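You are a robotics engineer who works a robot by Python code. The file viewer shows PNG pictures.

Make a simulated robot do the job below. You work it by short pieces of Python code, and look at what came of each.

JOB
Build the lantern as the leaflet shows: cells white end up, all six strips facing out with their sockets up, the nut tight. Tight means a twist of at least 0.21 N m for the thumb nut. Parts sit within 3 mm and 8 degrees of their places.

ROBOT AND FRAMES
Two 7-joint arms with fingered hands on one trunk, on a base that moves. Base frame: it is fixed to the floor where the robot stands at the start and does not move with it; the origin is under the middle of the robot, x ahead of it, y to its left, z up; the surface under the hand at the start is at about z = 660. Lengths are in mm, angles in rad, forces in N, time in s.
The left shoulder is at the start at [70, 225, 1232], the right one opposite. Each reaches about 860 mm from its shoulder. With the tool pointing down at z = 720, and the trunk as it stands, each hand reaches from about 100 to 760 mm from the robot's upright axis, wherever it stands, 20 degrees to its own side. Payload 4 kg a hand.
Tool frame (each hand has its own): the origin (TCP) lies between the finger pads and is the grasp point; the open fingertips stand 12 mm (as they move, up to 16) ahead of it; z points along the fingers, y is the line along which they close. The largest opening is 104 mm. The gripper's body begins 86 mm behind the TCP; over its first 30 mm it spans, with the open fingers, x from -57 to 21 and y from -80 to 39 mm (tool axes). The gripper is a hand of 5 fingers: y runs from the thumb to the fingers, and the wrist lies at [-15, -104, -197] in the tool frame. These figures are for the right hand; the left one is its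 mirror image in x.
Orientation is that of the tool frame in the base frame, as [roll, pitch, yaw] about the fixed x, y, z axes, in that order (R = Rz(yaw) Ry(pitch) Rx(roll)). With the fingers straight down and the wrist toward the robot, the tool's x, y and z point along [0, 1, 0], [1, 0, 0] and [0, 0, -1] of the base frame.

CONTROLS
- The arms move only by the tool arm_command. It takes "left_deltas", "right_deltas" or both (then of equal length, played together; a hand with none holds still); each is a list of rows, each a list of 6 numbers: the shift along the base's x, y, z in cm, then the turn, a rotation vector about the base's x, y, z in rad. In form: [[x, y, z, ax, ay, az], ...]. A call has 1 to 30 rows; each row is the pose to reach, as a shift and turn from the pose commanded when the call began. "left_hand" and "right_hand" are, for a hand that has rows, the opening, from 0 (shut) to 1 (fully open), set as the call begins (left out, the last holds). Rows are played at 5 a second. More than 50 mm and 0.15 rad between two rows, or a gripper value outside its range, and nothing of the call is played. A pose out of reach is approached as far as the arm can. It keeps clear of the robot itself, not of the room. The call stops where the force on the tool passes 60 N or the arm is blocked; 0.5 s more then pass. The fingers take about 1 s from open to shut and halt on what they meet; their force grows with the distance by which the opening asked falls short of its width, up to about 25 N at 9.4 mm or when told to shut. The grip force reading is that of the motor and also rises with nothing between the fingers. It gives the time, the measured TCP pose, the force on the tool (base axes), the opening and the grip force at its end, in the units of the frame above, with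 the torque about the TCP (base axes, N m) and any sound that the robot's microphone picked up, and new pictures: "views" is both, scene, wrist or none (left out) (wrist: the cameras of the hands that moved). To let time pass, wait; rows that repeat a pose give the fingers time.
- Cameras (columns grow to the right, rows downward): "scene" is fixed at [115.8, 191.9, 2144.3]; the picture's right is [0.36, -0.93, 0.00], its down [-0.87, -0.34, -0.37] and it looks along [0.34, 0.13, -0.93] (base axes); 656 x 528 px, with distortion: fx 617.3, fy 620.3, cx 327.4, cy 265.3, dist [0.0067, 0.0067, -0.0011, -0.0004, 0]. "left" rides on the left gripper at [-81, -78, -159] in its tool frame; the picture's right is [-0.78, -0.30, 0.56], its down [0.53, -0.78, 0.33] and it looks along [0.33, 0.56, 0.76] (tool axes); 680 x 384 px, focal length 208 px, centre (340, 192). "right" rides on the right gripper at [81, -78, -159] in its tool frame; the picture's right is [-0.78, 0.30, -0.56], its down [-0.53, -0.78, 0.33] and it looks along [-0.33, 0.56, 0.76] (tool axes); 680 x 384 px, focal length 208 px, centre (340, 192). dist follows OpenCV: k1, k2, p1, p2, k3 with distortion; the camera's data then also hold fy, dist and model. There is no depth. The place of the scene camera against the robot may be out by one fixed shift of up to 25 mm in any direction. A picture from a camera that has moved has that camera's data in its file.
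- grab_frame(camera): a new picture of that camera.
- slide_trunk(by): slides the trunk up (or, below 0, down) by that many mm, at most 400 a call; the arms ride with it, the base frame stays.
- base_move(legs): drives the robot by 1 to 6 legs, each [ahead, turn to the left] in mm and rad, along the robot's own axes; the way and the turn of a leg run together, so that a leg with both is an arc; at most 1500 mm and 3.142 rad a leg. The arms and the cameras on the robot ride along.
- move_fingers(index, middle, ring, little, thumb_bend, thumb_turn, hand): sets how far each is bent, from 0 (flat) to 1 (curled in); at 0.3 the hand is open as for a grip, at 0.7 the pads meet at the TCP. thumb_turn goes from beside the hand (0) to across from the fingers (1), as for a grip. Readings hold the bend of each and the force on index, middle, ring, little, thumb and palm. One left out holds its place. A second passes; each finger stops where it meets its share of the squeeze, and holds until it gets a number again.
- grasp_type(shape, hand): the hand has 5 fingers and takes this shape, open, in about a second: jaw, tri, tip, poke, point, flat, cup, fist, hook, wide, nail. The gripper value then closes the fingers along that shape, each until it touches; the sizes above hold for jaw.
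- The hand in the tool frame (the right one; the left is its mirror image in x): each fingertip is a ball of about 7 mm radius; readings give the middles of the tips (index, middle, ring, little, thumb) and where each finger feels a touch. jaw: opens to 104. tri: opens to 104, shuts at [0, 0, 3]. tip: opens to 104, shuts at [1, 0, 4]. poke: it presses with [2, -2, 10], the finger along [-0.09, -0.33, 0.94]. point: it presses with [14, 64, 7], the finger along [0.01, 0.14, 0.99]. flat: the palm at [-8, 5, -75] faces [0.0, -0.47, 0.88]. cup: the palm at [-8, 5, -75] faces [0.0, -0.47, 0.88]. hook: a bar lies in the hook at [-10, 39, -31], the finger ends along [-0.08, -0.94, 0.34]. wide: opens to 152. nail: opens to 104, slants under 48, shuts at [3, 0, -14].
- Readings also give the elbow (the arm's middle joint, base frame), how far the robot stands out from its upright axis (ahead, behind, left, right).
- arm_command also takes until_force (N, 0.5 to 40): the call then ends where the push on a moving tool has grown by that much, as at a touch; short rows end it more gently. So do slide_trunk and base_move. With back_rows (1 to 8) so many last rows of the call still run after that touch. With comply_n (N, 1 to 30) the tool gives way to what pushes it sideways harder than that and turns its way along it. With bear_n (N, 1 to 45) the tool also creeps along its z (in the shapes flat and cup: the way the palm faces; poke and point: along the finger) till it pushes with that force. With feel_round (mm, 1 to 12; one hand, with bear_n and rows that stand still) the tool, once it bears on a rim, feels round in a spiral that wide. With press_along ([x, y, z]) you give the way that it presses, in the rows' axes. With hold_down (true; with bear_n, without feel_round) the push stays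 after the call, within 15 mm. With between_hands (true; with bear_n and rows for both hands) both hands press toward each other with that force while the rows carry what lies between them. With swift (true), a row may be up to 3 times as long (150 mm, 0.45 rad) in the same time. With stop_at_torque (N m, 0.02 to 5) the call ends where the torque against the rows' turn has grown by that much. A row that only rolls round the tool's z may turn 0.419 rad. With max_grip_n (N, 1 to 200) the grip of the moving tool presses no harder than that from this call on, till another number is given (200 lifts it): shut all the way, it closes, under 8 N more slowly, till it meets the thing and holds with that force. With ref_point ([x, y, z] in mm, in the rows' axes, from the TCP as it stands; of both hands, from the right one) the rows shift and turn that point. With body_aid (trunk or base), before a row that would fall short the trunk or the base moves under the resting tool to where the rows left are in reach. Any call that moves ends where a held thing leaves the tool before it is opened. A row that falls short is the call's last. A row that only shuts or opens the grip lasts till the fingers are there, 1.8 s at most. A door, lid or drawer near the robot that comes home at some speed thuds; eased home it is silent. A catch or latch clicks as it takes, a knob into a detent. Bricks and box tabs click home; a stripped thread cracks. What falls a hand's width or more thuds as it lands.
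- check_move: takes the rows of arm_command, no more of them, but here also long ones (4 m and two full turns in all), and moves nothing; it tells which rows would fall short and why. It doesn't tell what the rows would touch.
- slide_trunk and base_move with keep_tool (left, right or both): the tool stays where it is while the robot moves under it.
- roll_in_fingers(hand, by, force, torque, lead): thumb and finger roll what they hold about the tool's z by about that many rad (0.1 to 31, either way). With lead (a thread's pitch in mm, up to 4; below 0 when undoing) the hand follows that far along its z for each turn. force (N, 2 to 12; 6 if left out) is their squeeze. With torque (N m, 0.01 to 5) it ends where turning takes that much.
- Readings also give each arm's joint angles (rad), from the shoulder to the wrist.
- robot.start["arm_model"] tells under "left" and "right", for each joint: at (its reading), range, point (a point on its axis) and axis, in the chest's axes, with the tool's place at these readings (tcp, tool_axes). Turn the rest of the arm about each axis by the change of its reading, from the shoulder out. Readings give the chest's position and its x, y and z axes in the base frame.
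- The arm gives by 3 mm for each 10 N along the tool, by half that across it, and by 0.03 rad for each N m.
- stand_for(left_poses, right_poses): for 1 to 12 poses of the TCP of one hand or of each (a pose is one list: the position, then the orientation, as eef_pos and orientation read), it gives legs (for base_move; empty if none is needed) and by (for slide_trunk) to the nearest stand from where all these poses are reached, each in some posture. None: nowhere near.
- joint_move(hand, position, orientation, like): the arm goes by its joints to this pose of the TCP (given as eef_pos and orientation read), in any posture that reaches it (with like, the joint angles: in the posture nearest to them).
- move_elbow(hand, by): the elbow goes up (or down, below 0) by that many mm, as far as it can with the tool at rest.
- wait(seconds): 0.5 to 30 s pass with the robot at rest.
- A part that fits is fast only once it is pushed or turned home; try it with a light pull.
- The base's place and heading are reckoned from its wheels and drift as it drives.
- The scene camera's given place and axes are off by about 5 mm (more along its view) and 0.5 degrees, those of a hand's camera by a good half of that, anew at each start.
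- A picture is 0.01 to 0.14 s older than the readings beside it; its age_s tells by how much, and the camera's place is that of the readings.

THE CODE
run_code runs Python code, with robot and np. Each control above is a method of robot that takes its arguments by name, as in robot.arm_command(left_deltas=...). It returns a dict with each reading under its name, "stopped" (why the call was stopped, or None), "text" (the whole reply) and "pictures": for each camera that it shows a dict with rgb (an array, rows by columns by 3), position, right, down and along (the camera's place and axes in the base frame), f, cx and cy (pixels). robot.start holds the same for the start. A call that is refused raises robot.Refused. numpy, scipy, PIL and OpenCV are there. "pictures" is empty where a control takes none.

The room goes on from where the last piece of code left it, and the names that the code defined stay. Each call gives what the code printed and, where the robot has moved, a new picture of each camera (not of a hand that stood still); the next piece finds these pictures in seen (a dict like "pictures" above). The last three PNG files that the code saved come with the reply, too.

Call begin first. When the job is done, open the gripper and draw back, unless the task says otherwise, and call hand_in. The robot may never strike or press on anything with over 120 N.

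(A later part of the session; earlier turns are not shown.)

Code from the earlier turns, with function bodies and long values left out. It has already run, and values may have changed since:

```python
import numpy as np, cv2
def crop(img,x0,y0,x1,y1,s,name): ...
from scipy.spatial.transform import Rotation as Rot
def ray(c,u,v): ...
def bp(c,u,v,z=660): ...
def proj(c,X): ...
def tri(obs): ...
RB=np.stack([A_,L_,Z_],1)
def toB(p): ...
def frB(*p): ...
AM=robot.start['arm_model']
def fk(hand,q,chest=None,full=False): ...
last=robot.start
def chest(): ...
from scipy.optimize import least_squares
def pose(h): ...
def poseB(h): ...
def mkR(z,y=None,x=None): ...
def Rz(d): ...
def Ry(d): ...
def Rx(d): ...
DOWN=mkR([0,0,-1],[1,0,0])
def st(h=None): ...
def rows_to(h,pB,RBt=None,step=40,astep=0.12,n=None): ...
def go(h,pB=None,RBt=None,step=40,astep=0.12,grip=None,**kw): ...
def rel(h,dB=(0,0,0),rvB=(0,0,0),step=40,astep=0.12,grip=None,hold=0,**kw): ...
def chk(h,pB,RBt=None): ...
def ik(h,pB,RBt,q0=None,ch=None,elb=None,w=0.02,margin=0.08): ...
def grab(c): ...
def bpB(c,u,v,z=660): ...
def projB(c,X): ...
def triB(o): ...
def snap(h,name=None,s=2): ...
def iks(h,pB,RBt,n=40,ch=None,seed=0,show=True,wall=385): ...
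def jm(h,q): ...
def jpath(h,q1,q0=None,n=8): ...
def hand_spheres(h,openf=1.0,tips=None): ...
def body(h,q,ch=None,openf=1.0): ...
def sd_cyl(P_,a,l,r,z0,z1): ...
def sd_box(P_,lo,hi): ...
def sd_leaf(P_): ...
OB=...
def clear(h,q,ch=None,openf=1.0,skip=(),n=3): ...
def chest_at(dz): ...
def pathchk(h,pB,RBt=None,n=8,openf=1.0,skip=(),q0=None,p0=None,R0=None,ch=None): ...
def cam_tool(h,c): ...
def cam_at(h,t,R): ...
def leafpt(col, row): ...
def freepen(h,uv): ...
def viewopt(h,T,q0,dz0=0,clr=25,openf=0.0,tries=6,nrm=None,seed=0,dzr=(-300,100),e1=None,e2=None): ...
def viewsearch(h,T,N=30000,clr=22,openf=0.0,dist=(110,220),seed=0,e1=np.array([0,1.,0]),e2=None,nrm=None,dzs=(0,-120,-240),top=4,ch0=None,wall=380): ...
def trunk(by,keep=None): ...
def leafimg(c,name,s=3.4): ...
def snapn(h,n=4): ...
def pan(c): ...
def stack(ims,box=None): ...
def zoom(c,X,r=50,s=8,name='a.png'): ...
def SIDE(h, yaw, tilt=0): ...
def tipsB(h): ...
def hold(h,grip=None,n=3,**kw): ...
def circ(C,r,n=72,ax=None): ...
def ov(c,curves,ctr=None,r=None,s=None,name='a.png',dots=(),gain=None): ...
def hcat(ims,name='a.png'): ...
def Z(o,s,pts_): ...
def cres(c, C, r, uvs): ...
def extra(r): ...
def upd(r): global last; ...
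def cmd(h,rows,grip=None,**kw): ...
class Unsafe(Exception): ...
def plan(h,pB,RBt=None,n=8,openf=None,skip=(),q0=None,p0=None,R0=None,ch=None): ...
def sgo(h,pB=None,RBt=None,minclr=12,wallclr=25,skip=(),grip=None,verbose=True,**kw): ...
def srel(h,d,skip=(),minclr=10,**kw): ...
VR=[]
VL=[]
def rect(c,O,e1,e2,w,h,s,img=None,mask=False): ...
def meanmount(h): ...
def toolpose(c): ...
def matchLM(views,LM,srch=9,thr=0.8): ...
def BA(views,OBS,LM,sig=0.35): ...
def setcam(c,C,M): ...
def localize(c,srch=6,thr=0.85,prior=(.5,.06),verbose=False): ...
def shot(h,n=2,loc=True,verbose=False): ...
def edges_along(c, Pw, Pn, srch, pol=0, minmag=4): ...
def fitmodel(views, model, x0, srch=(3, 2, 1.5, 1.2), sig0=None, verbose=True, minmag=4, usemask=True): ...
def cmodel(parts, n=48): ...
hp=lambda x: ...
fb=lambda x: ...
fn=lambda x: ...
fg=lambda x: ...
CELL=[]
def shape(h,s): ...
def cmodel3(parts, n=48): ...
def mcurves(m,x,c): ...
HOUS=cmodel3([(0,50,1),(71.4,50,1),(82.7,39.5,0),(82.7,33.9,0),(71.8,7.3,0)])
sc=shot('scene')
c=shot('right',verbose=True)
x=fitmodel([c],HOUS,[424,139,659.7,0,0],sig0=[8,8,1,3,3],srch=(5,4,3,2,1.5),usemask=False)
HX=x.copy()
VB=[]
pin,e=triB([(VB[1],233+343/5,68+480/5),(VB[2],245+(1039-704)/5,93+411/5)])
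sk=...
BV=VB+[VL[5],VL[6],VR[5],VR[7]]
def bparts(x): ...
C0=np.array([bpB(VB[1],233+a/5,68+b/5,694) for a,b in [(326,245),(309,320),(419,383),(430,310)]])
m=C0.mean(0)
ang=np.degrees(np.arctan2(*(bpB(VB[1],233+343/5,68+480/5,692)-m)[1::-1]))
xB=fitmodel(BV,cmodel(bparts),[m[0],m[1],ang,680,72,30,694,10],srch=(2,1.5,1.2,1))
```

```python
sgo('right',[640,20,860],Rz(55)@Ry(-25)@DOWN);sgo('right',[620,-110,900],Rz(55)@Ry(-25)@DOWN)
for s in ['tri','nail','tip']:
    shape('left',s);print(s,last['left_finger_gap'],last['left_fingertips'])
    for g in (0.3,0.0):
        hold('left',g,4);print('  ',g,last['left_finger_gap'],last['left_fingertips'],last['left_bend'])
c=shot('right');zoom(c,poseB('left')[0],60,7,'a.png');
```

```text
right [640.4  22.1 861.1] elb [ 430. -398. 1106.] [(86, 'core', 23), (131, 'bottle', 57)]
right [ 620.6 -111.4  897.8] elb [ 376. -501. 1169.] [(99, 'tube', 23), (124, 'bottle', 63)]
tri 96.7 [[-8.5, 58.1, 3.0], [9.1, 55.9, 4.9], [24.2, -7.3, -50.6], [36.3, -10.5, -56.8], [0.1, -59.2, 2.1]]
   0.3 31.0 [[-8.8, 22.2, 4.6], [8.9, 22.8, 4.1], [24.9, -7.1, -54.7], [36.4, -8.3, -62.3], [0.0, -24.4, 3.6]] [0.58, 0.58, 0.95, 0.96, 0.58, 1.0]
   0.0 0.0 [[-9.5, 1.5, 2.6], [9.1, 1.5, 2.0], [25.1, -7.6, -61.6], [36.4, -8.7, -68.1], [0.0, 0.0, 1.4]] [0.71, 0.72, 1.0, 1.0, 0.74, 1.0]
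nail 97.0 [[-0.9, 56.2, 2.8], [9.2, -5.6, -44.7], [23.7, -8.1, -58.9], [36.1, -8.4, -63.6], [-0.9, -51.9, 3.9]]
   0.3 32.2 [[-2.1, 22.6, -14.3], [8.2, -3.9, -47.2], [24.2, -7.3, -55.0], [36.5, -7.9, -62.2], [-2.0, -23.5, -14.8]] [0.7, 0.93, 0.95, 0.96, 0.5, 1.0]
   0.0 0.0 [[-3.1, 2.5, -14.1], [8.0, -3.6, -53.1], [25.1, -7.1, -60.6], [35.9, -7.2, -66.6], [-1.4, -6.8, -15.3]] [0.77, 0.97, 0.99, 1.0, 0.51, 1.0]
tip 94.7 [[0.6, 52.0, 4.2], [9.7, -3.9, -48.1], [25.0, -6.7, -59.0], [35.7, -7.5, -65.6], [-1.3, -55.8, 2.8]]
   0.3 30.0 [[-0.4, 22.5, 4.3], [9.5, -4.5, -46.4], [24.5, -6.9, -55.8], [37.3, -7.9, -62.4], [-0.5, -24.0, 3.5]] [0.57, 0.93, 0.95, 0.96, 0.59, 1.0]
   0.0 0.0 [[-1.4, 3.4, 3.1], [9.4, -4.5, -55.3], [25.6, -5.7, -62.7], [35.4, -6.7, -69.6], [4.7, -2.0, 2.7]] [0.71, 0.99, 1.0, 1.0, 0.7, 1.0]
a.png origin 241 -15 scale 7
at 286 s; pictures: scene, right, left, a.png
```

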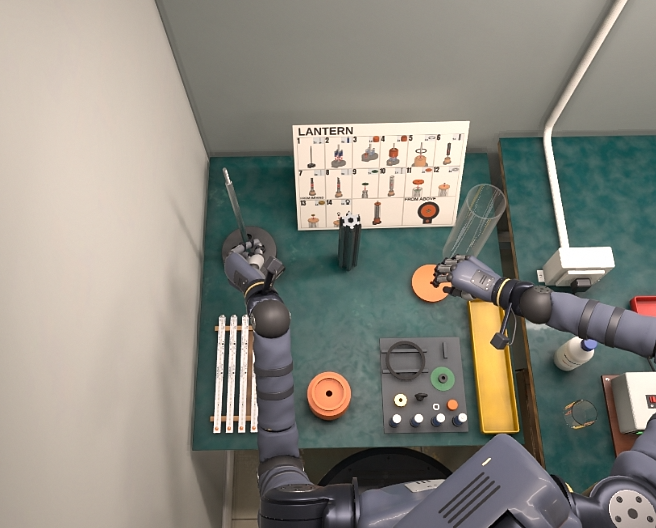

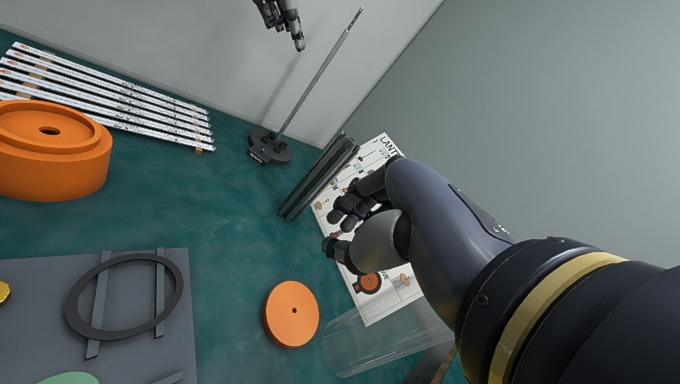

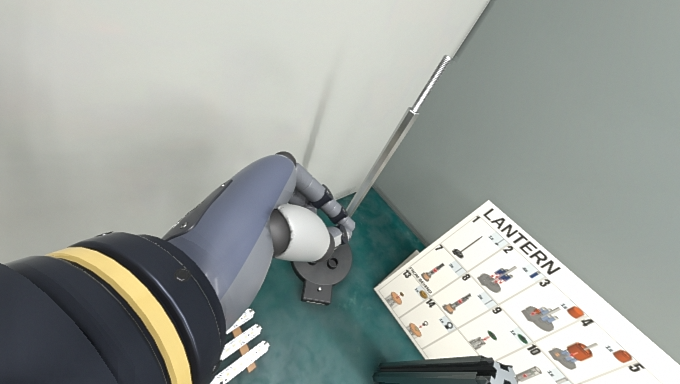

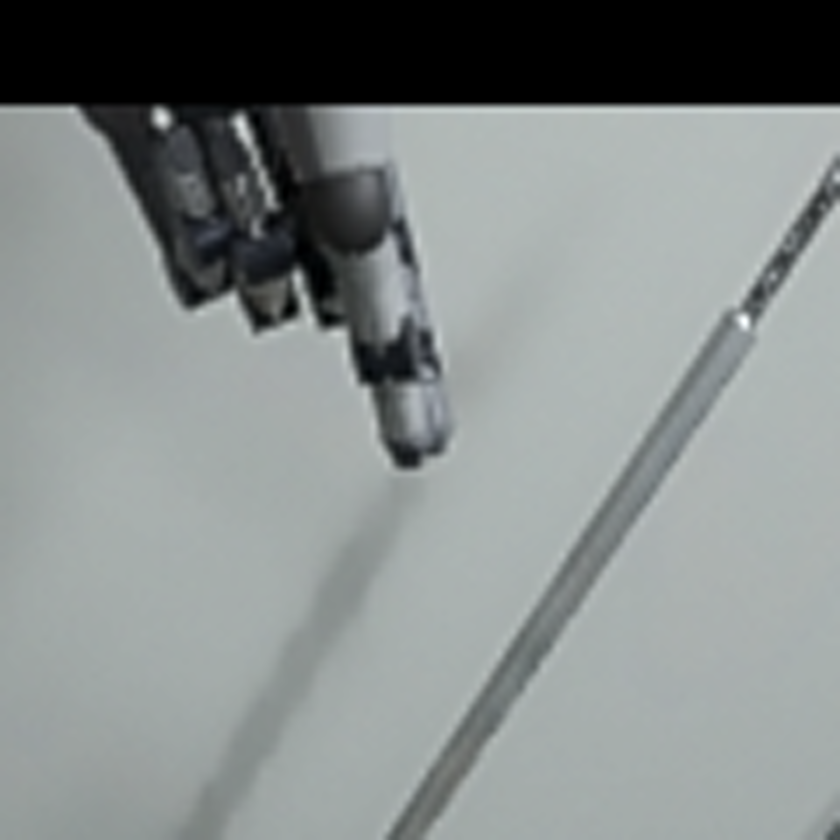

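```python
_hs=hand_spheres
def hand_spheres(h,openf=1.0,tips=None):
    S=_hs(h,openf);sh=last[h+'_shape'];sg=-1 if h=='left' else 1
    cur={'tip':(1,2,3),'nail':(1,2,3),'tri':(2,3)}.get(sh,())
    for k in cur:
        x0,x1,zf=[None,(-8,-9,-30),(-28,-25,-34),(-46,-38,-42)][k]
        S[7*k:7*k+7]=[[sg*x0,25,-78,10],[sg*x0,28,-60,10],[sg*(x0+x1)/2,28,zf-12,10],[sg*x1,18,zf-4,8],[sg*x1,6,zf-2,8],[sg*x1,-3,zf-12,8],[sg*x1,-6,zf-24,8]]
    if sh in('tip','nail'):S[3:7,0]=sg*np.linspace(10,0,4)
    return S
hold('left',0.35,3);trunk(-70,'both')
Rd=SIDE('left',-20,40);zd=Rd[:,2]
BC=xB[:2].copy();OB['base']=lambda P_:sd_cyl(P_,BC[0],BC[1],45,660,696);OB['rod']=lambda P_:sd_cyl(P_,BC[0],BC[1],6,660,1096)
G=np.array([BC[0],BC[1],723.])+14*zd
sgo('left',G-60*zd+[0,0,30],Rd);sgo('left',G-35*zd,Rd,minclr=5)
sgo('left',G,Rd,minclr=2,skip=['rod'],step=6,until_force=3);st('left')
hold('left',0.0,5,max_grip_n=200);st('left');print(last['left_fingertips'],last.get('left_touch'))
c=shot('right');c2=shot('left');hcat([zoom(c,G,40,8,None),zoom(c2,G,50,6,None)])
```

```text
trunk None 1150.2
left [771.3 350.1 782. ] elb [277. 277. 854.] [(29, 'rod', 6), (36, 'wall', 41)]
left [790.9 344.7 735.3] elb [296. 258. 855.] [(14, 'rod', 34), (28, 'base', 34)]
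left [815.7 334.4 714.3] elb [322. 258. 870.] [(7, 'base', 34), (43, 'table', 34)]
left B [815.68 334.4  714.3 ] z [0.721, -0.264, -0.641] y [0.344, 0.939, 0.0] F [-0.07  0.35 -0.6 ] T [-0.01, 0.01, -0.04] gap 37.1 gf 0.0 ff [0.0, 0.1, 0.0, 0.0, 0.0, 0.1] elb [321.83 258.35 869.5 ] q [0.48, 0.21, -0.01, 1.01, -0.36, -0.56, 1.75]
left B [816.54 333.61 713.4 ] z [0.72, -0.266, -0.641] y [0.345, 0.939, -0.002] F [ 1.96 -1.02 -0.5 ] T [-0.05, 0.02, 0.02] gap 0.0 gf 25.1 ff [5.9, 0.0, 0.0, 0.0, 0.0, 0.1] elb [323.66 256.74 870.2 ] q [0.49, 0.21, -0.01, 1.0, -0.36, -0.56, 1.75]
[[-2.4, 3.2, 2.3], [9.8, -3.5, -57.4], [25.0, -6.8, -64.8], [36.0, -6.9, -69.1], [0.8, -5.6, 1.9]] [[-1.1, 7.0, -15.9], None, None, None, None]
at 296 s; pictures: scene, left, a.png
```

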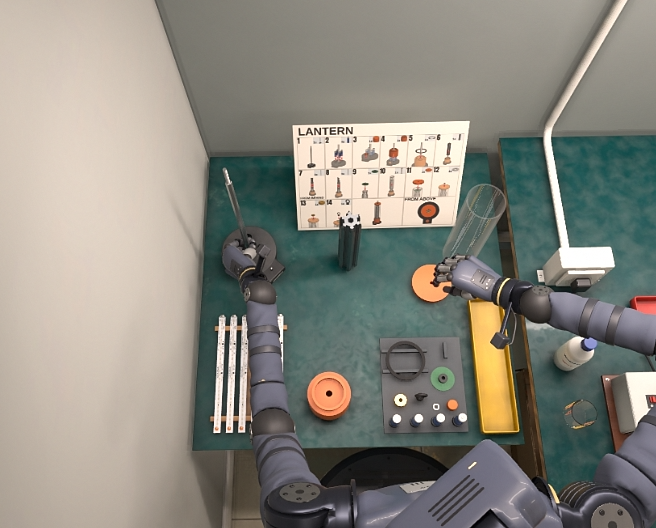

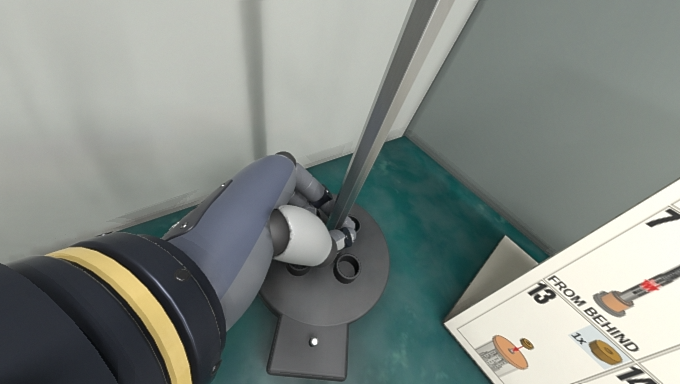

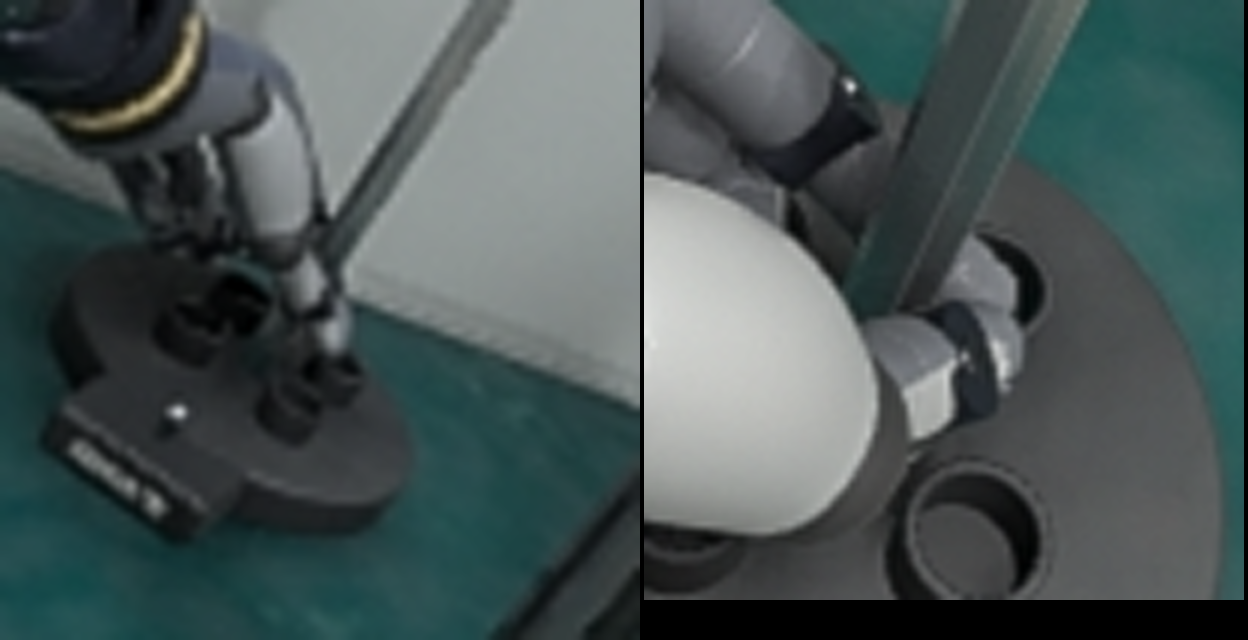

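```python
for k in('rod','base'):OB.pop(k)
for i in range(4):
    srel('left',[-16,-35,0],step=4);print(poseB('left')[0],toB(last['left_ft_force']),last['left_finger_gap'],last['left_finger forces'],toB(last['left_elbow']))
    if np.linalg.norm(last['left_ft_force'])>22 or last['left_finger_gap']>6:break
c=shot('right');p=poseB('left')[0]-14*zd
ov(c,[np.array([[p[0],p[1],z] for z in(680,1095)]),circ([p[0],p[1],680],72)],s=3);
```

```text
[801.08 308.18 715.1 ] [ 6.93 11.31  0.  ] 0.0 [14.4, 0.0, 0.1, 0.0, 0.0, 0.1] [306.51 261.86 863.8 ]
[784.89 272.57 713.7 ] [ 8.4  11.46 -0.4 ] 0.0 [14.0, 0.0, 0.0, 0.0, 0.1, 0.0] [287.76 260.71 853.5 ]
[768.76 237.36 715.  ] [ 5.92 10.43  0.4 ] 0.0 [14.2, 5.0, 0.0, 0.0, 0.0, 0.0] [277.49 254.67 845.  ]
[753.16 203.45 713.8 ] [ 5.71 10.19  0.3 ] 0.0 [14.6, 6.3, 0.0, 0.0, 0.0, 0.1] [273.06 253.9  846.2 ]
at 306 s; pictures: scene, left, a.png
```

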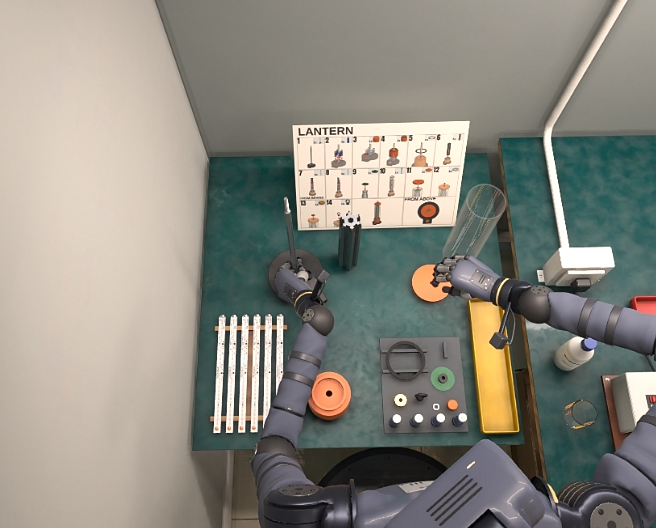

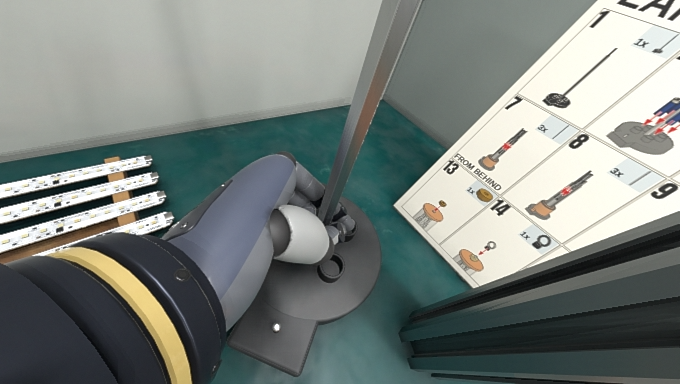

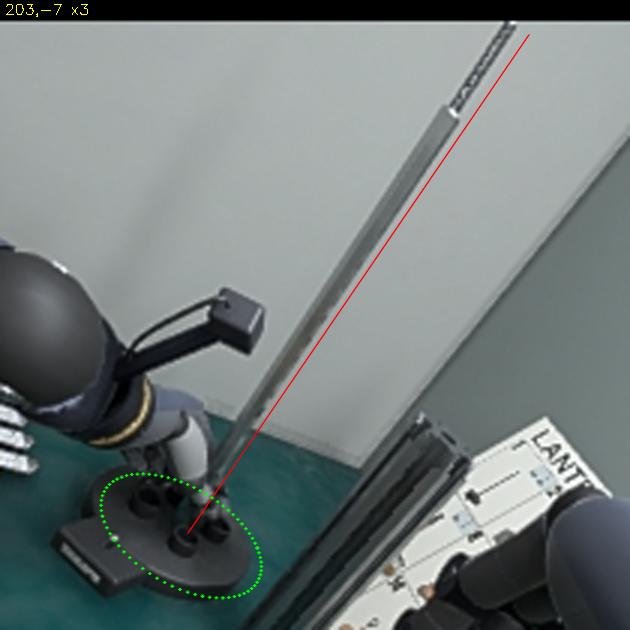

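```python
trunk(40,'both')
for i in range(4):
    srel('left',[-27,-21,0],step=4);print(poseB('left')[0],toB(last['left_ft_force']),last['left_finger_gap'],toB(last['left_elbow']),clear('left',last['left_joint angles'],openf=0))
    if np.linalg.norm(last['left_ft_force'])>22 or last['left_finger_gap']>6:break
for i in range(8):
    F=toB(last['left_ft_force']);F[2]=0
    if np.linalg.norm(F)<2.5:break
    rel('left',F/np.linalg.norm(F)*1.5,hold=1)
hold('left',0.35,4);st('left')
p,_=poseB('left');sgo('left',p-50*zd+[0,0,10],Rd,step=12)
```

```text
trunk None 1185.7
[728.05 180.05 715.1 ] [ 9.4   7.59 -0.7 ] 0.0 [259.1  254.14 879.8 ] [(43, 'strips', 22), (45, 'table', 34), (54, 'housing', 63)]
[700.68 158.01 713.7 ] [10.37  7.84  0.  ] 0.0 [234.55 245.76 872.8 ] [(35, 'strips', 22), (46, 'table', 34), (51, 'housing', 63)]
[673.12 138.11 714.2 ] [11.46  7.61  0.3 ] 0.0 [216.94 245.02 867.2 ] [(42, 'housing', 45), (44, 'strips', 22), (45, 'table', 34)]
[647.82 115.56 715.2 ] [10.52  8.21 -0.1 ] 0.0 [196.61 233.49 861.6 ] [(32, 'housing', 44), (45, 'table', 34), (60, 'strips', 22)]
left B [642.63 117.15 716.5 ] z [0.721, -0.261, -0.642] y [0.34, 0.94, -0.0] F [-11.74  -0.14   1.6 ] T [0.03, -0.12, 0.19] gap 35.3 gf 0.0 ff [0.0, 11.4, 0.0, 0.0, 0.0, 0.0] elb [194.66 230.08 863.5 ] q [0.07, 0.16, -0.56, 1.56, -0.79, -1.05, 2.38]
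left [612.1 131.6 757.3] elb [170. 264. 869.] [(47, 'housing', 44), (83, 'strips', 22)]
at 324 s; pictures: scene, left
```

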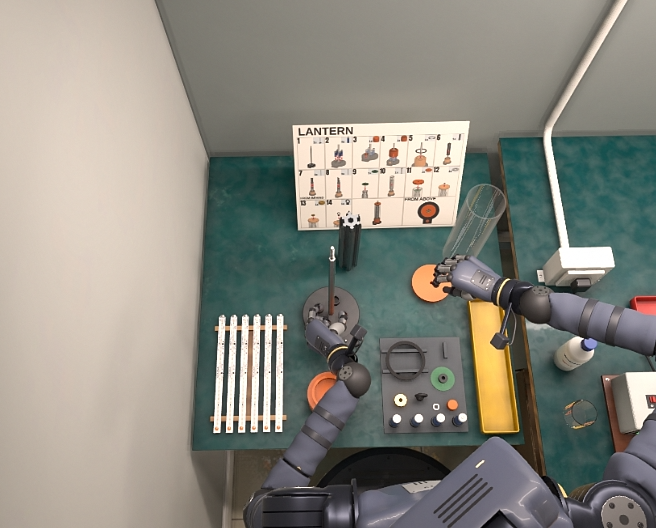

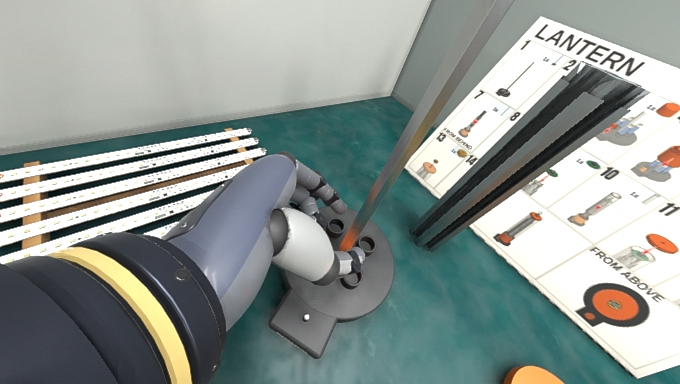

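```python
OB['rod']=lambda P_:sd_cyl(P_,635,125,8,660,1096)
v1=shot('left',3)
sgo('left',[580,215,800],SIDE('left',-50,50));v2=shot('left',3)
sgo('right',[630,-10,790],SIDE('right',85,55));v3=shot('right',3)
sc=shot('scene');m=bpB(sc,331.5,313.5,680.4);print(m)
hcat([ov(c,[circ([635,125,680.4],72)],name=None,s=5,r=60,gain=0.6) for c in (v2,v3)])
```

```text
Traceback (most recent call last):
  File "code81", line 4, in <module>
    sgo('left',[580,215,800],SIDE('left',-50,50));v2=shot('left',3)
    ~~~^^^^^^^^^^^^^^^^^^^^^^^^^^^^^^^^^^^^^^^^^^
  File "code51", line 18, in sgo
    if bad or e>3: raise Unsafe(f'{h} to {pB}: ikerr {e:.1f} q {q} elb {el.round()} {w[:3]}')
                   ^^^^^^^^^^^^^^^^^^^^^^^^^^^^^^^^^^^^^^^^^^^^^^^^^^^^^^^^^^^^^^^^^^^^^^^^^^
Unsafe: left to [580, 215, 800]: ikerr 0.0 q [-0.02  0.91 -0.53  2.07  0.01 -0.87  1.95] elb [169. 445. 977.] [(-45, 'wall', 64, 1.0), (19, 'rod', 34, 0.12), (53, 'housing', 44, 0.12)]
at 324 s; pictures: none, as the robot has not moved
```

```python
def swivel(h,q=None):
    t,R,P_,_=fk(h,last[h+'_joint angles'] if q is None else q,chest(),True);S,E,W=toB(P_[1]),toB(P_[3]),toB(P_[5]);ax=(W-S)/np.linalg.norm(W-S)
    an=np.radians(np.arange(-120,121,2));return an,np.array([S+Rot.from_rotvec(ax*a).apply(E-S) for a in an])
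def tuck(lt=265):
    an,E=swivel('left');e0=E[60]
    if e0[1]<lt+10:return
    sg=1 if E[61,2]<E[59,2] else -1;i=60
    while 0<i<120 and E[i,1]>lt and E[i+sg,2]<E[i,2]-0.5:i+=sg
    if E[i,2]<e0[2]-3: upd(robot.move_elbow(hand='left',by=float(E[i,2]-e0[2])))
def lgo(pB=None,RBt=None,seg=70,aseg=0.3,lim=350,**kw):
    p0,R0=poseB('left');pB=p0 if pB is None else np.array(pB,float);RBt=R0 if RBt is None else RBt
    q,e,el,w=plan('left',pB,RBt,skip=kw.get('skip',()))
    if min(x[0] for x in w if x[1]=='wall')>455-55-lim if any(x[1]=='wall' for x in w) else True: return sgo('left',pB,RBt,**kw)
    rv=Rot.from_matrix(RBt@R0.T).as_rotvec();n=int(max(1,np.ceil(np.linalg.norm(pB-p0)/seg),np.ceil(np.linalg.norm(rv)/aseg)))
    for i in range(1,n+1):
        p=p0+(pB-p0)*i/n;R=Rot.from_rotvec(rv*i/n).as_matrix()@R0
        q,e,el,w=plan('left',p,R,n=3)
        if el[1]>lim-15:tuck()
        r=sgo('left',p,R,verbose=(i==n),**kw)
    return r
lgo([580,215,810],SIDE('left',-45,50));v2=shot('left',3)
sgo('right',[630,-10,790],SIDE('right',85,55));v3=shot('right',3)
sc=shot('scene');m=bpB(sc,331.5,313.5,680.4);print(m)
hcat([ov(c,[circ([635,125,680.4],72)],name=None,s=5,r=60,gain=0.6) for c in (v2,v3)])
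```

```text
Traceback (most recent call last):
  File "code82", line 22, in <module>
    lgo([580,215,810],SIDE('left',-45,50));v2=shot('left',3)
    ~~~^^^^^^^^^^^^^^^^^^^^^^^^^^^^^^^^^^^
  File "code82", line 20, in lgo
    r=sgo('left',p,R,verbose=(i==n),**kw)
  File "code51", line 18, in sgo
    if bad or e>3: raise Unsafe(f'{h} to {pB}: ikerr {e:.1f} q {q} elb {el.round()} {w[:3]}')
                   ^^^^^^^^^^^^^^^^^^^^^^^^^^^^^^^^^^^^^^^^^^^^^^^^^^^^^^^^^^^^^^^^^^^^^^^^^^
Unsafe: left to [580. 215. 810.]: ikerr 0.0 q [-0.15  0.62 -0.25  2.11  0.01 -0.99  1.65] elb [133. 378. 918.] [(22, 'wall', 64, 1.0), (44, 'rod', 34, 0.12), (87, 'housing', 44, 0.12)]
at 325 s; pictures: scene, left
```

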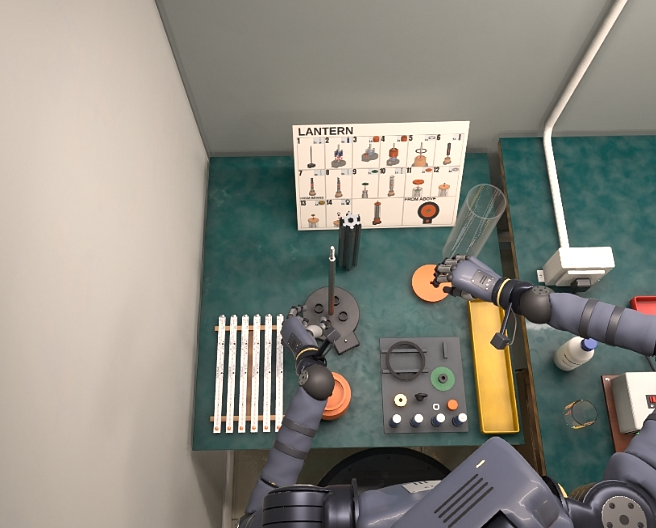

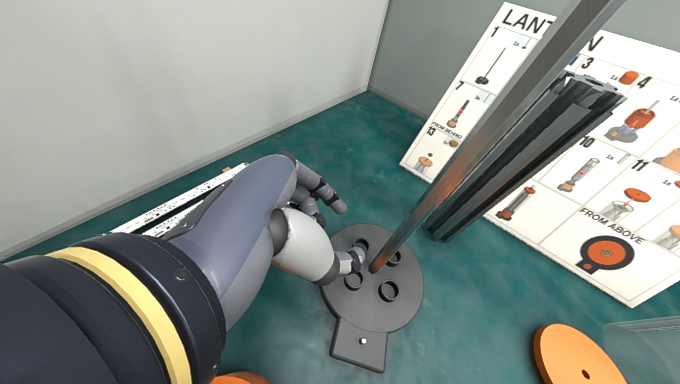

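```python
def ike(h,pB,RBt,q0=None,ch=None,el_t=None,margin=0.1):
    ch=ch or chest();q0=np.array(last[h+'_joint angles'] if q0 is None else q0,float)
    p1=frB(pB);R1=RB@RBt;rg=np.array(AM[h]['range']);lo=rg[:,0]+margin;hi=rg[:,1]-margin
    def f(q):
        t,R,P_,_=fk(h,q,ch,True);E=toB(P_[3]);S=toB(P_[1])
        e=np.r_[(t-p1),200*Rot.from_matrix(R@R1.T).as_rotvec(),0.3*(q-q0)]
        if h=='left': return np.r_[e,0.02*(E[1]-(el_t or 250)),0.003*(E[2]-S[2]+330)]
        return np.r_[e,0.01*(E[2]-(el_t or 1080))]
    s=least_squares(f,np.clip(q0,lo+1e-3,hi-1e-3),bounds=(lo,hi),max_nfev=100)
    t,R,P_,_=fk(h,s.x,ch,True);return s.x,np.linalg.norm(s.fun[:6]),toB(P_[3])
def jplan(h,q1,q0=None,skip=(),openf=None,n=10,held=None):
    q0=np.array(last[h+'_joint angles'] if q0 is None else q0);worst={};openf=min(1.3,last[h+'_finger_gap']/104) if openf is None else openf
    for s in np.linspace(0,1,n+1)[1:]:
        for d,k,i in clear(h,q0+(q1-q0)*s,None,openf,skip,n=5):
            if k not in worst or d<worst[k][0]:worst[k]=(d,i,round(float(s),2))
    return sorted([(v[0],k,v[1],v[2]) for k,v in worst.items()])
def jgo(h,pB,RBt,el_t=None,minclr=15,skip=(),q0=None,fix=True):
    q,e,el=ike(h,pB,RBt,q0=q0,el_t=el_t);w=jplan(h,q,skip=skip)
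    bad=[x for x in w if x[0]<(25 if x[1] in('wall','bottle','psu','bench2') else minclr)]
    if bad or e>3: raise Unsafe(f'{h} jgo ikerr {e:.1f} q {q} elb {el.round()} {w[:3]}')
    r=upd(robot.joint_move(hand=h,position=[float(x) for x in frB(pB)],orientation=[float(x) for x in Rot.from_matrix(RB@RBt).as_euler('xyz')],like=[float(x) for x in q]))
    print(h,poseB(h)[0].round(1),'elb',toB(last[h+'_elbow']).round(),'plan',el.round(),w[:2])
    if r['stopped'] or 'leant' in r['text']:raise Unsafe('stopped')
    return r
st('left')
v2=shot('left',3)
jgo('left',[580,240,820],SIDE('left',-45,50))
sgo('right',[630,-10,790],SIDE('right',85,55));v3=shot('right',3)
hcat([ov(c,[circ([635,125,680.4],72)],name=None,s=5,r=60,gain=0.6) for c in (v2,v3)])
```

```text
left B [596.98 171.45 784.  ] z [0.597, -0.377, -0.708] y [0.542, 0.84, 0.009] F [ 0.05 -0.13  0.1 ] T [0.02, 0.02, 0.0] gap 35.0 gf 0.0 ff [0.0, 0.0, 0.1, 0.0, 0.0, 0.0] elb [130.38 280.91 873.9 ] q [-0.14, 0.31, -0.31, 2.0, -0.4, -1.01, 1.82]
left [579.9 240.6 820.1] elb [111. 247. 864.] plan [113. 251. 866.] [(44, 'rod', 34, 0.1), (89, 'housing', 44, 0.1)]
right [628.9  -9.  789. ] elb [ 376. -399.  993.] [(55, 'bottle', 55), (67, 'psu', 64)]
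at 329 s; pictures: scene, right, left, a.png
```

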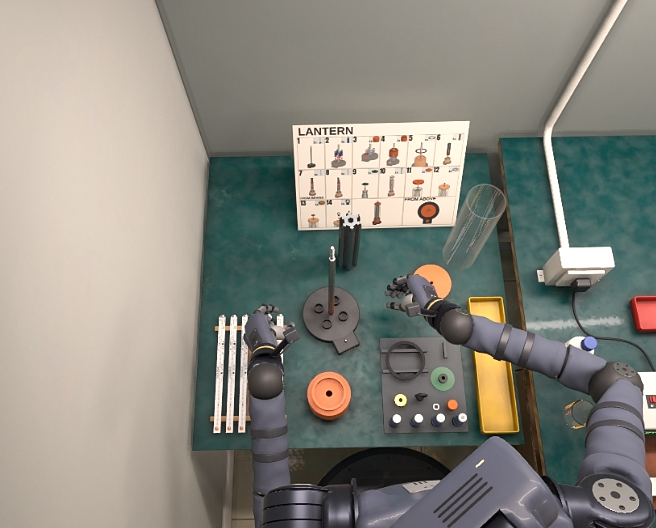

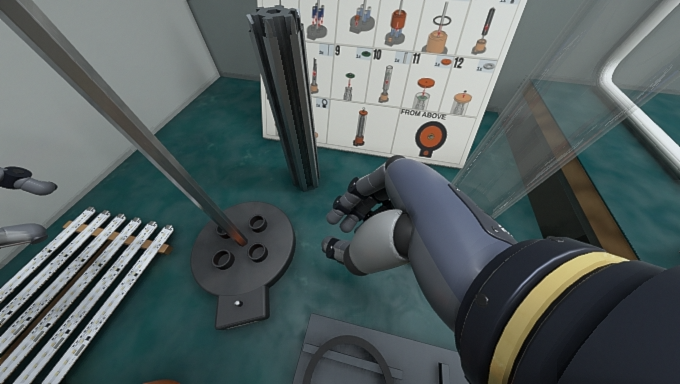

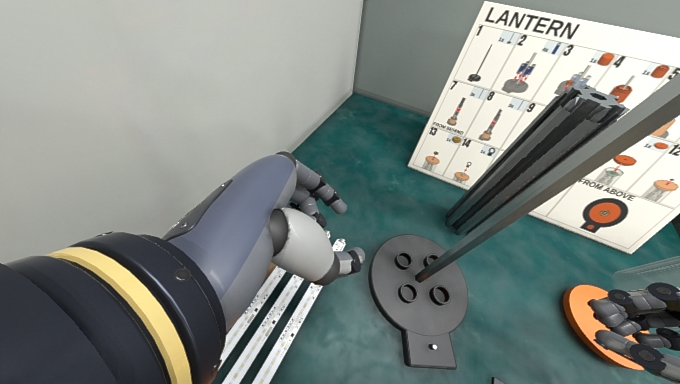

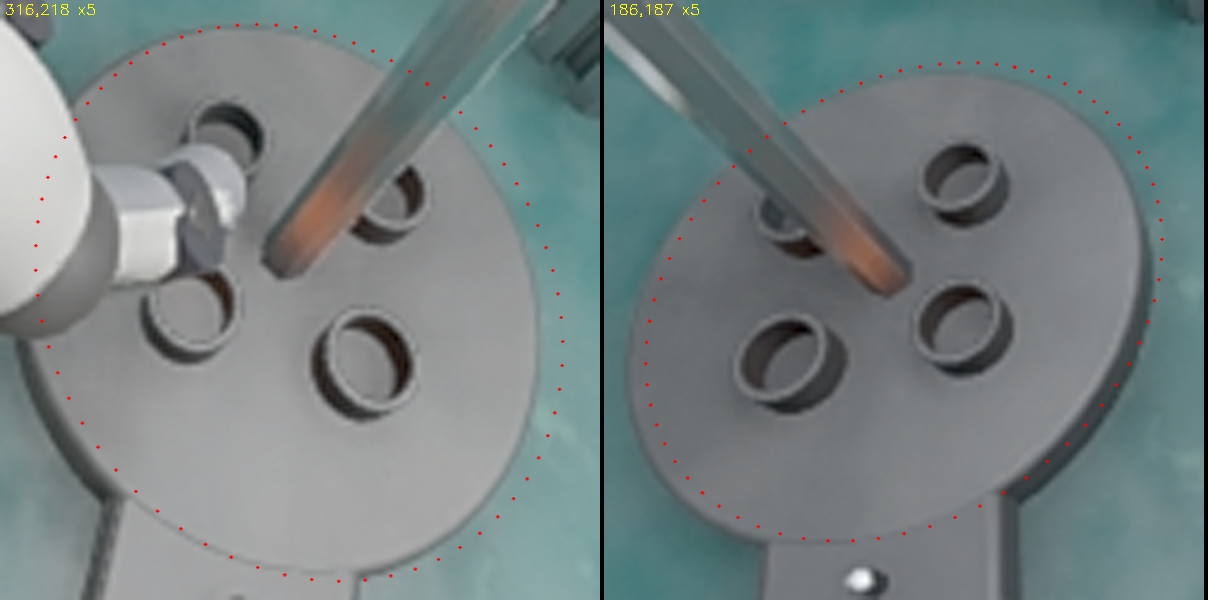

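```python
v4=shot('left',3)
def bparts2(x):
    o=[([x[0],x[1],x[3]],x[4],0)]
    for k in range(4):
        t=np.radians(x[2]+45+90*k);C=[x[0]+x[5]*np.cos(t),x[1]+x[5]*np.sin(t),x[6]];o+=[(C,x[7],-1),(C,x[8],1)]
    return o
pin=bpB(v3,186+(860-604)/5,187+579/5,693.6);s1=bpB(v3,186+(781-604)/5,187+358/5,695.5);s2=bpB(v3,186+(957-604)/5,187+178/5,695.5);m=(s1+s2)/2;ang=np.degrees(np.arctan2(*(pin-m)[1::-1]));print(pin,m,ang,np.linalg.norm((pin-m)[:2]))
xB=fitmodel([v2,v3,v4],cmodel(bparts2),[m[0],m[1],ang,680.4,71.5,32,695.5,9.7,11.8],srch=(1.5,1.2,1,1))
hcat([ov(c,[circ(C,r,36) for C,r,_ in bparts2(xB)],name=None,s=7,r=55,gain=0.6) for c in (v4,v3)])
print('pin',triB([(v3,186+(860-604)/5,187+579/5),(v4,433.5,346.5)]))
sc=shot('scene',1)
print('bottle cap',triB([(VR[3],0,0),(sc,0,0)])[0]*0,[bpB(sc,589,343.5,z) for z in(880,900,920)],bpB(sc,567,358,750))
```

```text
[557.51  94.35 693.6 ] [629.58 128.23 695.5 ] -154.82021021324059 79.63418359487676
fit [ 630.83  128.98 -155.03  680.7    70.06   31.82  695.05    9.72   11.65] n [164, 205, 204] med 0.11
pin (array([557.59,  95.53, 690.97]), [array([-0.,  0.]), array([ 0., -0.])])
bottle cap [0. 0. 0.] [array([ 489.3 , -414.34,  880.  ]), array([ 484.32, -405.54,  900.  ]), array([ 479.35, -396.73,  920.  ])] [ 488.67 -414.51  750.  ]
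at 329 s; pictures: a.png
```

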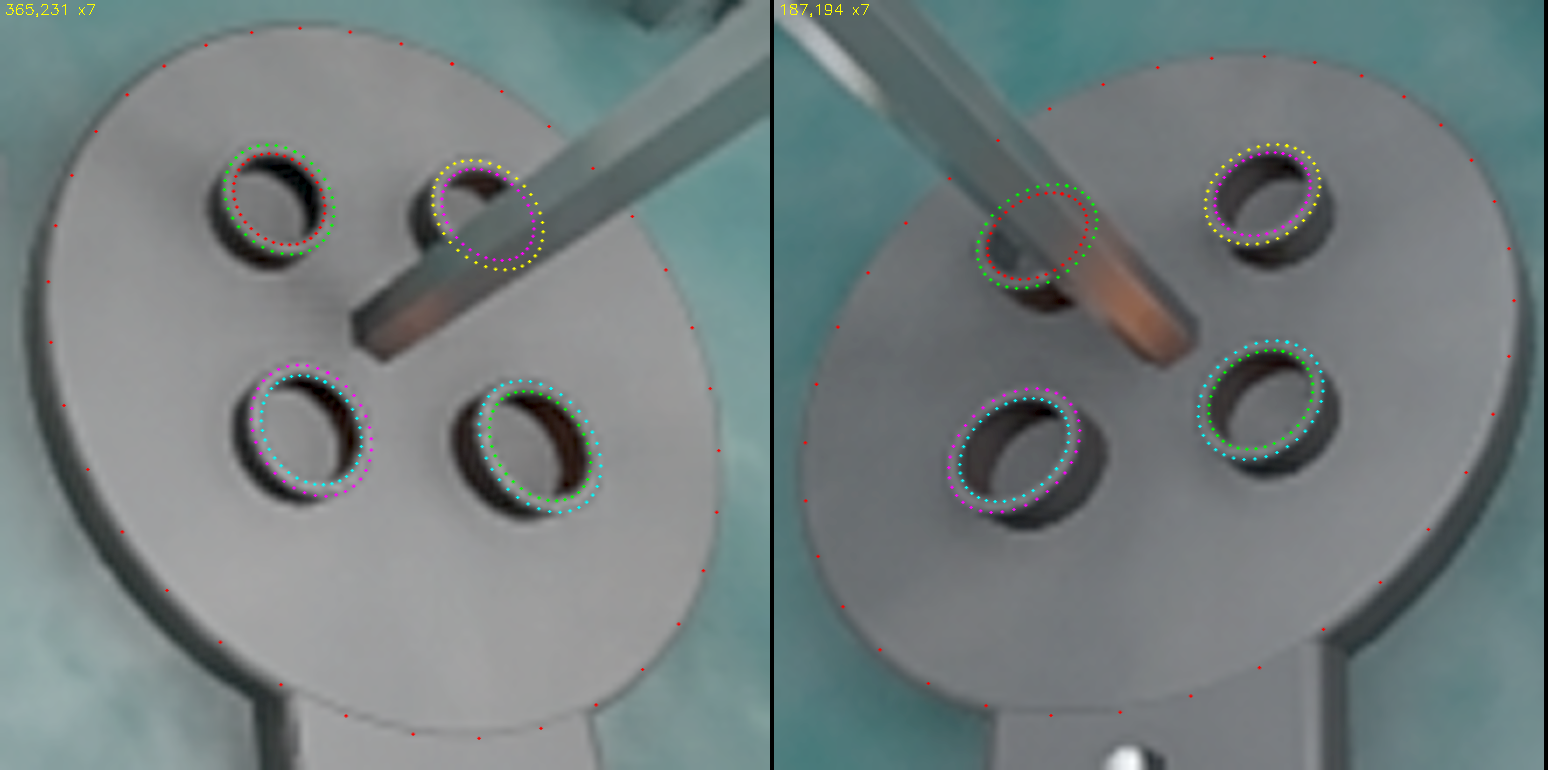

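```python
def sock(k,x=None):
    x=xB if x is None else x;t=np.radians(x[2]+45+90*k);return np.array([x[0]+31.8*np.cos(t),x[1]+31.8*np.sin(t),695.])
print([sock(k) for k in range(4)])
BC=xB[:2].copy();OB['rod']=lambda P_:sd_cyl(P_,BC[0],BC[1],6,660,1096);OB['base']=lambda P_:sd_cyl(P_,BC[0],BC[1],72,660,695)
OB['bottle']=lambda P_:sd_cyl(P_,489,-414,35,750,885)
OB.pop('cells')
for i in range(4):OB[f'cell{i}']=(lambda x:lambda P_:sd_cyl(P_,x[0],x[1],9.3,660,730))(CELL[i])
upd(robot.move_elbow(hand='right',by=70))
sgo('right',[600,-40,830],SIDE('right',90,65));shape('right','tip');hold('right',0.36,3)
Rc=SIDE('right',95,65);zc=Rc[:,2]
Gc=np.array([CELL[3][0],CELL[3][1],720.])-4*zc
sgo('right',Gc+[0,0,70],Rc);st('right');print(last['right_fingertips'])
sgo('right',Gc+[0,0,25],Rc,skip=['cell3'])
c=shot('right',verbose=True);print(c['tool'][0],poseB('right')[0])
ov(c,[circ(CELL[3][:3],9.3)],dots=[tipsB('right')[[0,4]]],r=60,s=6);
```

```text
[array([619.94,  99.1 , 695.  ]), array([660.71, 118.09, 695.  ]), array([641.72, 158.85, 695.  ]), array([600.95, 139.87, 695.  ])]
right [602.2 -41.4 830.4] elb [ 428. -421. 1115.] [(134, 'tube', 41), (150, 'table', 20)]
right [ 363.  -164.4  793.9] elb [ 268. -553. 1089.] [(54, 'cell3', 34), (68, 'cell2', 6)]
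right B [ 363.03 -164.45  793.9 ] z [-0.026, 0.422, -0.906] y [0.996, 0.086, 0.011] F [ 0.62  0.72 -0.4 ] T [0.0, 0.01, 0.03] gap 36.3 gf 0.2 ff [0.0, 0.0, 0.0, 0.0, 0.0, 0.0] elb [ 268.48 -552.6  1089.3 ] q [0.98, 1.14, -2.12, 2.47, -0.34, -0.93, 2.1]
[[-0.3, 25.6, 3.4], [-9.2, -4.1, -47.3], [-25.1, -6.2, -55.1], [-36.3, -7.8, -62.0], [-0.1, -26.9, 2.9]]
right [ 361.8 -167.7  746.9] elb [ 275. -542. 1075.] [(41, 'cell2', 6), (67, 'tray', 34)]
loc n 20 med 0.1 shift [ 0.   -0.18 -0.4  -0.02  0.05  0.  ]
[ 360.91 -168.54  746.99] [ 361.78 -167.72  746.9 ]
at 337 s; pictures: scene, right, a.png
```

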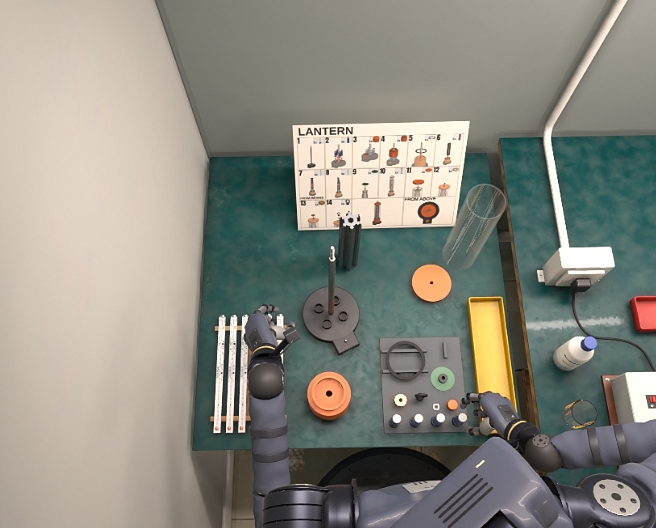

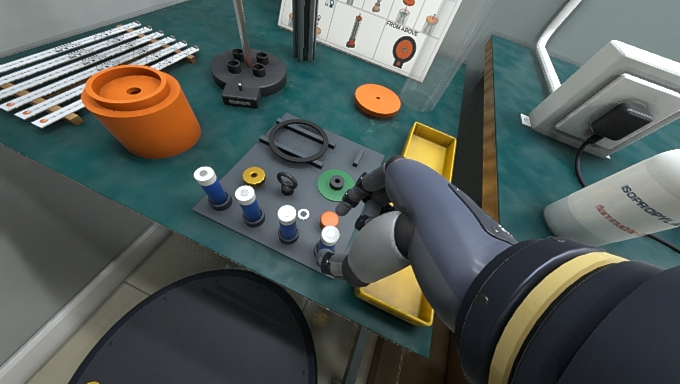

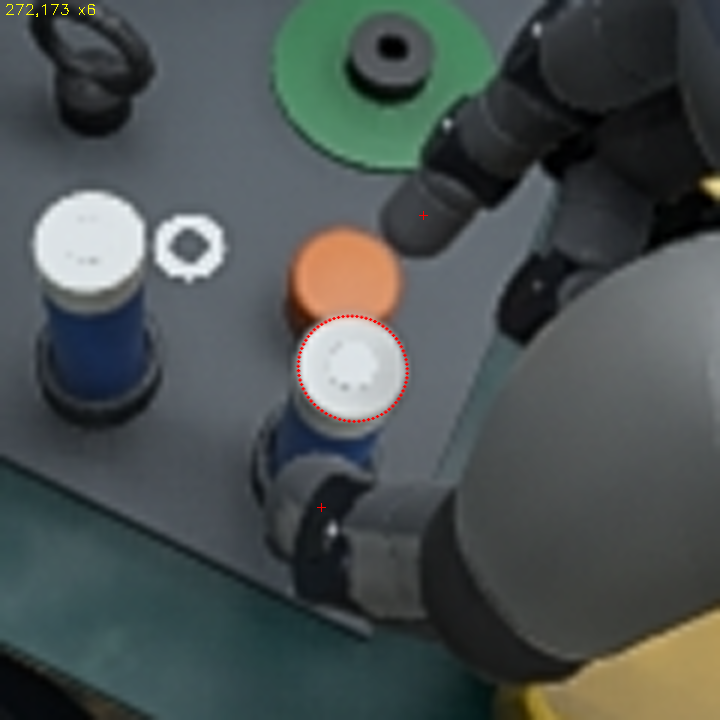

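```python
def fine(h,pB,RBt=None,tol=0.5,it=4,atol=0.4,verbose=True,**kw):
    for i in range(it+1):
        c=shot(h,1);p,R=c['tool'];d=np.array(pB)-p
        rv=Rot.from_matrix(RBt@R.T).as_rotvec() if RBt is not None else np.zeros(3)
        if verbose:print(' fine',d,np.degrees(rv),c.get('nloc'))
        if (np.linalg.norm(d)<tol and np.degrees(np.linalg.norm(rv))<atol) or i==it:break
        r=rel(h,d,rv,step=10,hold=1,**kw)
        if r['stopped']:raise Unsafe('stopped')
    return c
c=fine('right',Gc+[0,0,20],Rc)
c=fine('right',Gc,Rc)
st('right')
ov(c,[circ(CELL[3][:3],9.3)],r=60,s=6);
```

```text
fine [ 1.79  2.78 -3.43] [ 0.03 -0.4  -0.2 ] 20
 fine [-0.85 -0.57 -0.4 ] [ 0.1   0.12 -0.1 ] 20
 fine [0.26 0.28 0.46] [ 0.1   0.06 -0.1 ] 19
 fine [ 0.26 -0.5  -0.52] [ 0.04 -0.4   0.3 ] 19
 fine [ 0.13 -0.45 -0.2 ] [0.02 0.16 0.17] 20
 fine [  0.09  -0.41 -20.21] [0.02 0.16 0.16] 20
 fine [ 0.7  -0.1   0.27] [-0.01  0.3  -0.37] 18
 fine [-0.21 -0.15  0.04] [ 0.08 -0.36  0.18] 15
 fine [0.06 0.88 0.16] [ 0.04 -0.29  0.19] 16
 fine [-0.33  0.24  0.41] [ 0.02  0.26 -0.37] 18
right B [ 363.12 -165.78  723.5 ] z [-0.035, 0.421, -0.906] y [0.996, 0.093, 0.005] F [-0.58 -0.09 -0.6 ] T [0.02, 0.0, -0.02] gap 36.3 gf 0.0 ff [0.1, 0.0, 0.1, 0.1, 0.0, 0.0] elb [ 282.27 -533.84 1062.5 ] q [0.86, 1.03, -2.12, 2.24, -0.5, -0.87, 2.25]
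at 342 s; pictures: scene, right, a.png
```

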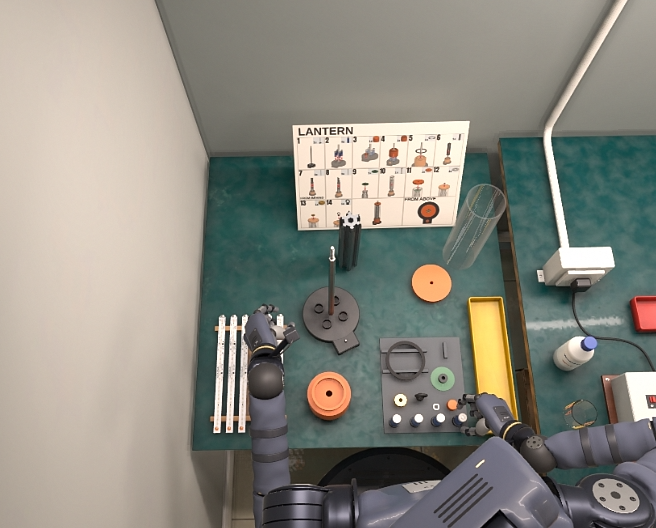

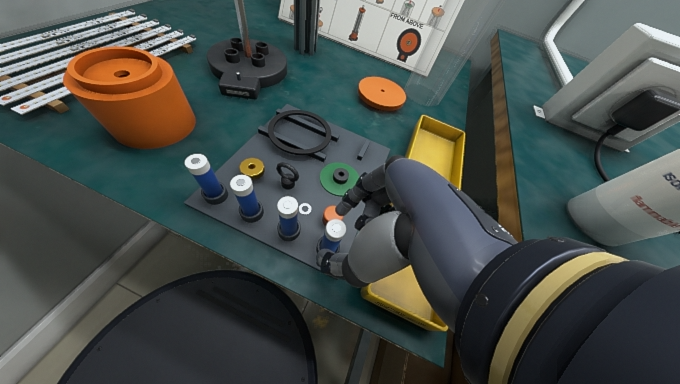

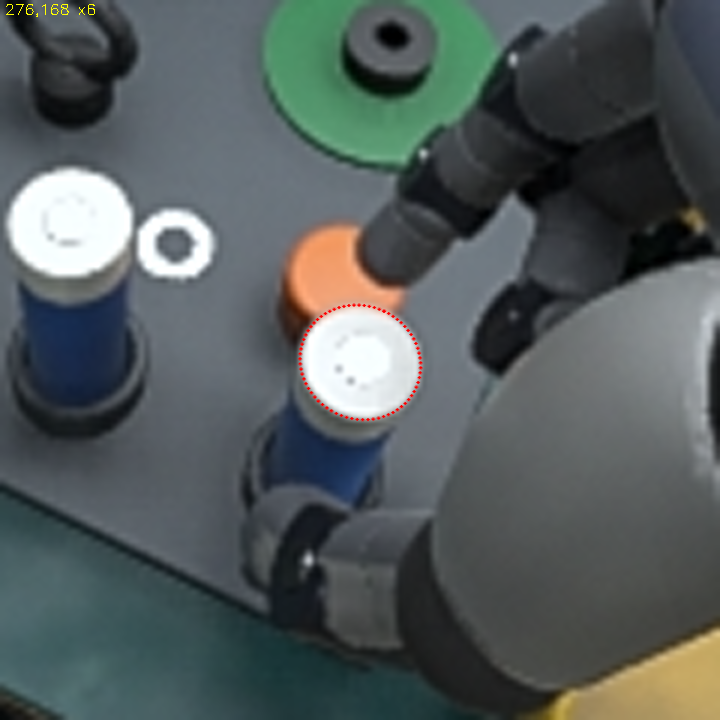

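```python
hold('right',0.0,6,max_grip_n=10);st('right');print(last['right_fingertips'],last.get('right_touch'))
OB.pop('cell3')
rel('right',[0,0,25],step=5,hold=2);st('right');print(last['right_fingertips'],last.get('right_touch'))
c=shot('right');p,R=c['tool'];top=p+4*R[:,2]+[0,0,10]
ov(c,[circ(top,9.3),circ(top-[0,0,65],9.3)],r=50,s=8);
```

```text
right B [ 362.94 -165.71  723.5 ] z [-0.037, 0.421, -0.906] y [0.996, 0.094, 0.003] F [ 0.05 -0.13  0.4 ] T [-0.03, 0.02, 0.02] gap 13.4 gf 10.3 ff [9.3, 0.1, 0.1, 0.0, 9.2, 0.0] elb [ 281.06 -535.19 1059.5 ] q [0.86, 1.03, -2.12, 2.24, -0.5, -0.87, 2.25]
[[0.5, 14.5, 4.5], [-8.5, -3.4, -58.2], [-25.0, -5.9, -65.3], [-37.2, -6.2, -70.2], [-1.1, -13.1, 3.6]] [[0.3, 10.3, 4.0], None, None, None, [-0.2, -6.4, 3.6]]
right B [ 364.8  -165.39  749.1 ] z [-0.034, 0.419, -0.907] y [0.996, 0.09, 0.004] F [ 0.92 -0.38 -0.6 ] T [0.04, -0.02, -0.01] gap 13.4 gf 9.7 ff [9.4, 0.0, 0.0, 0.0, 9.1, 0.1] elb [ 276.88 -540.6  1074.6 ] q [0.9, 1.07, -2.12, 2.32, -0.44, -0.88, 2.18]
[[0.5, 14.5, 4.5], [-8.6, -2.3, -58.9], [-25.4, -4.0, -65.9], [-37.1, -5.0, -70.2], [-1.1, -13.1, 3.6]] [[0.2, 10.9, 4.8], None, None, None, [-0.1, -7.2, 3.4]]
at 346 s; pictures: scene, right, a.png
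```

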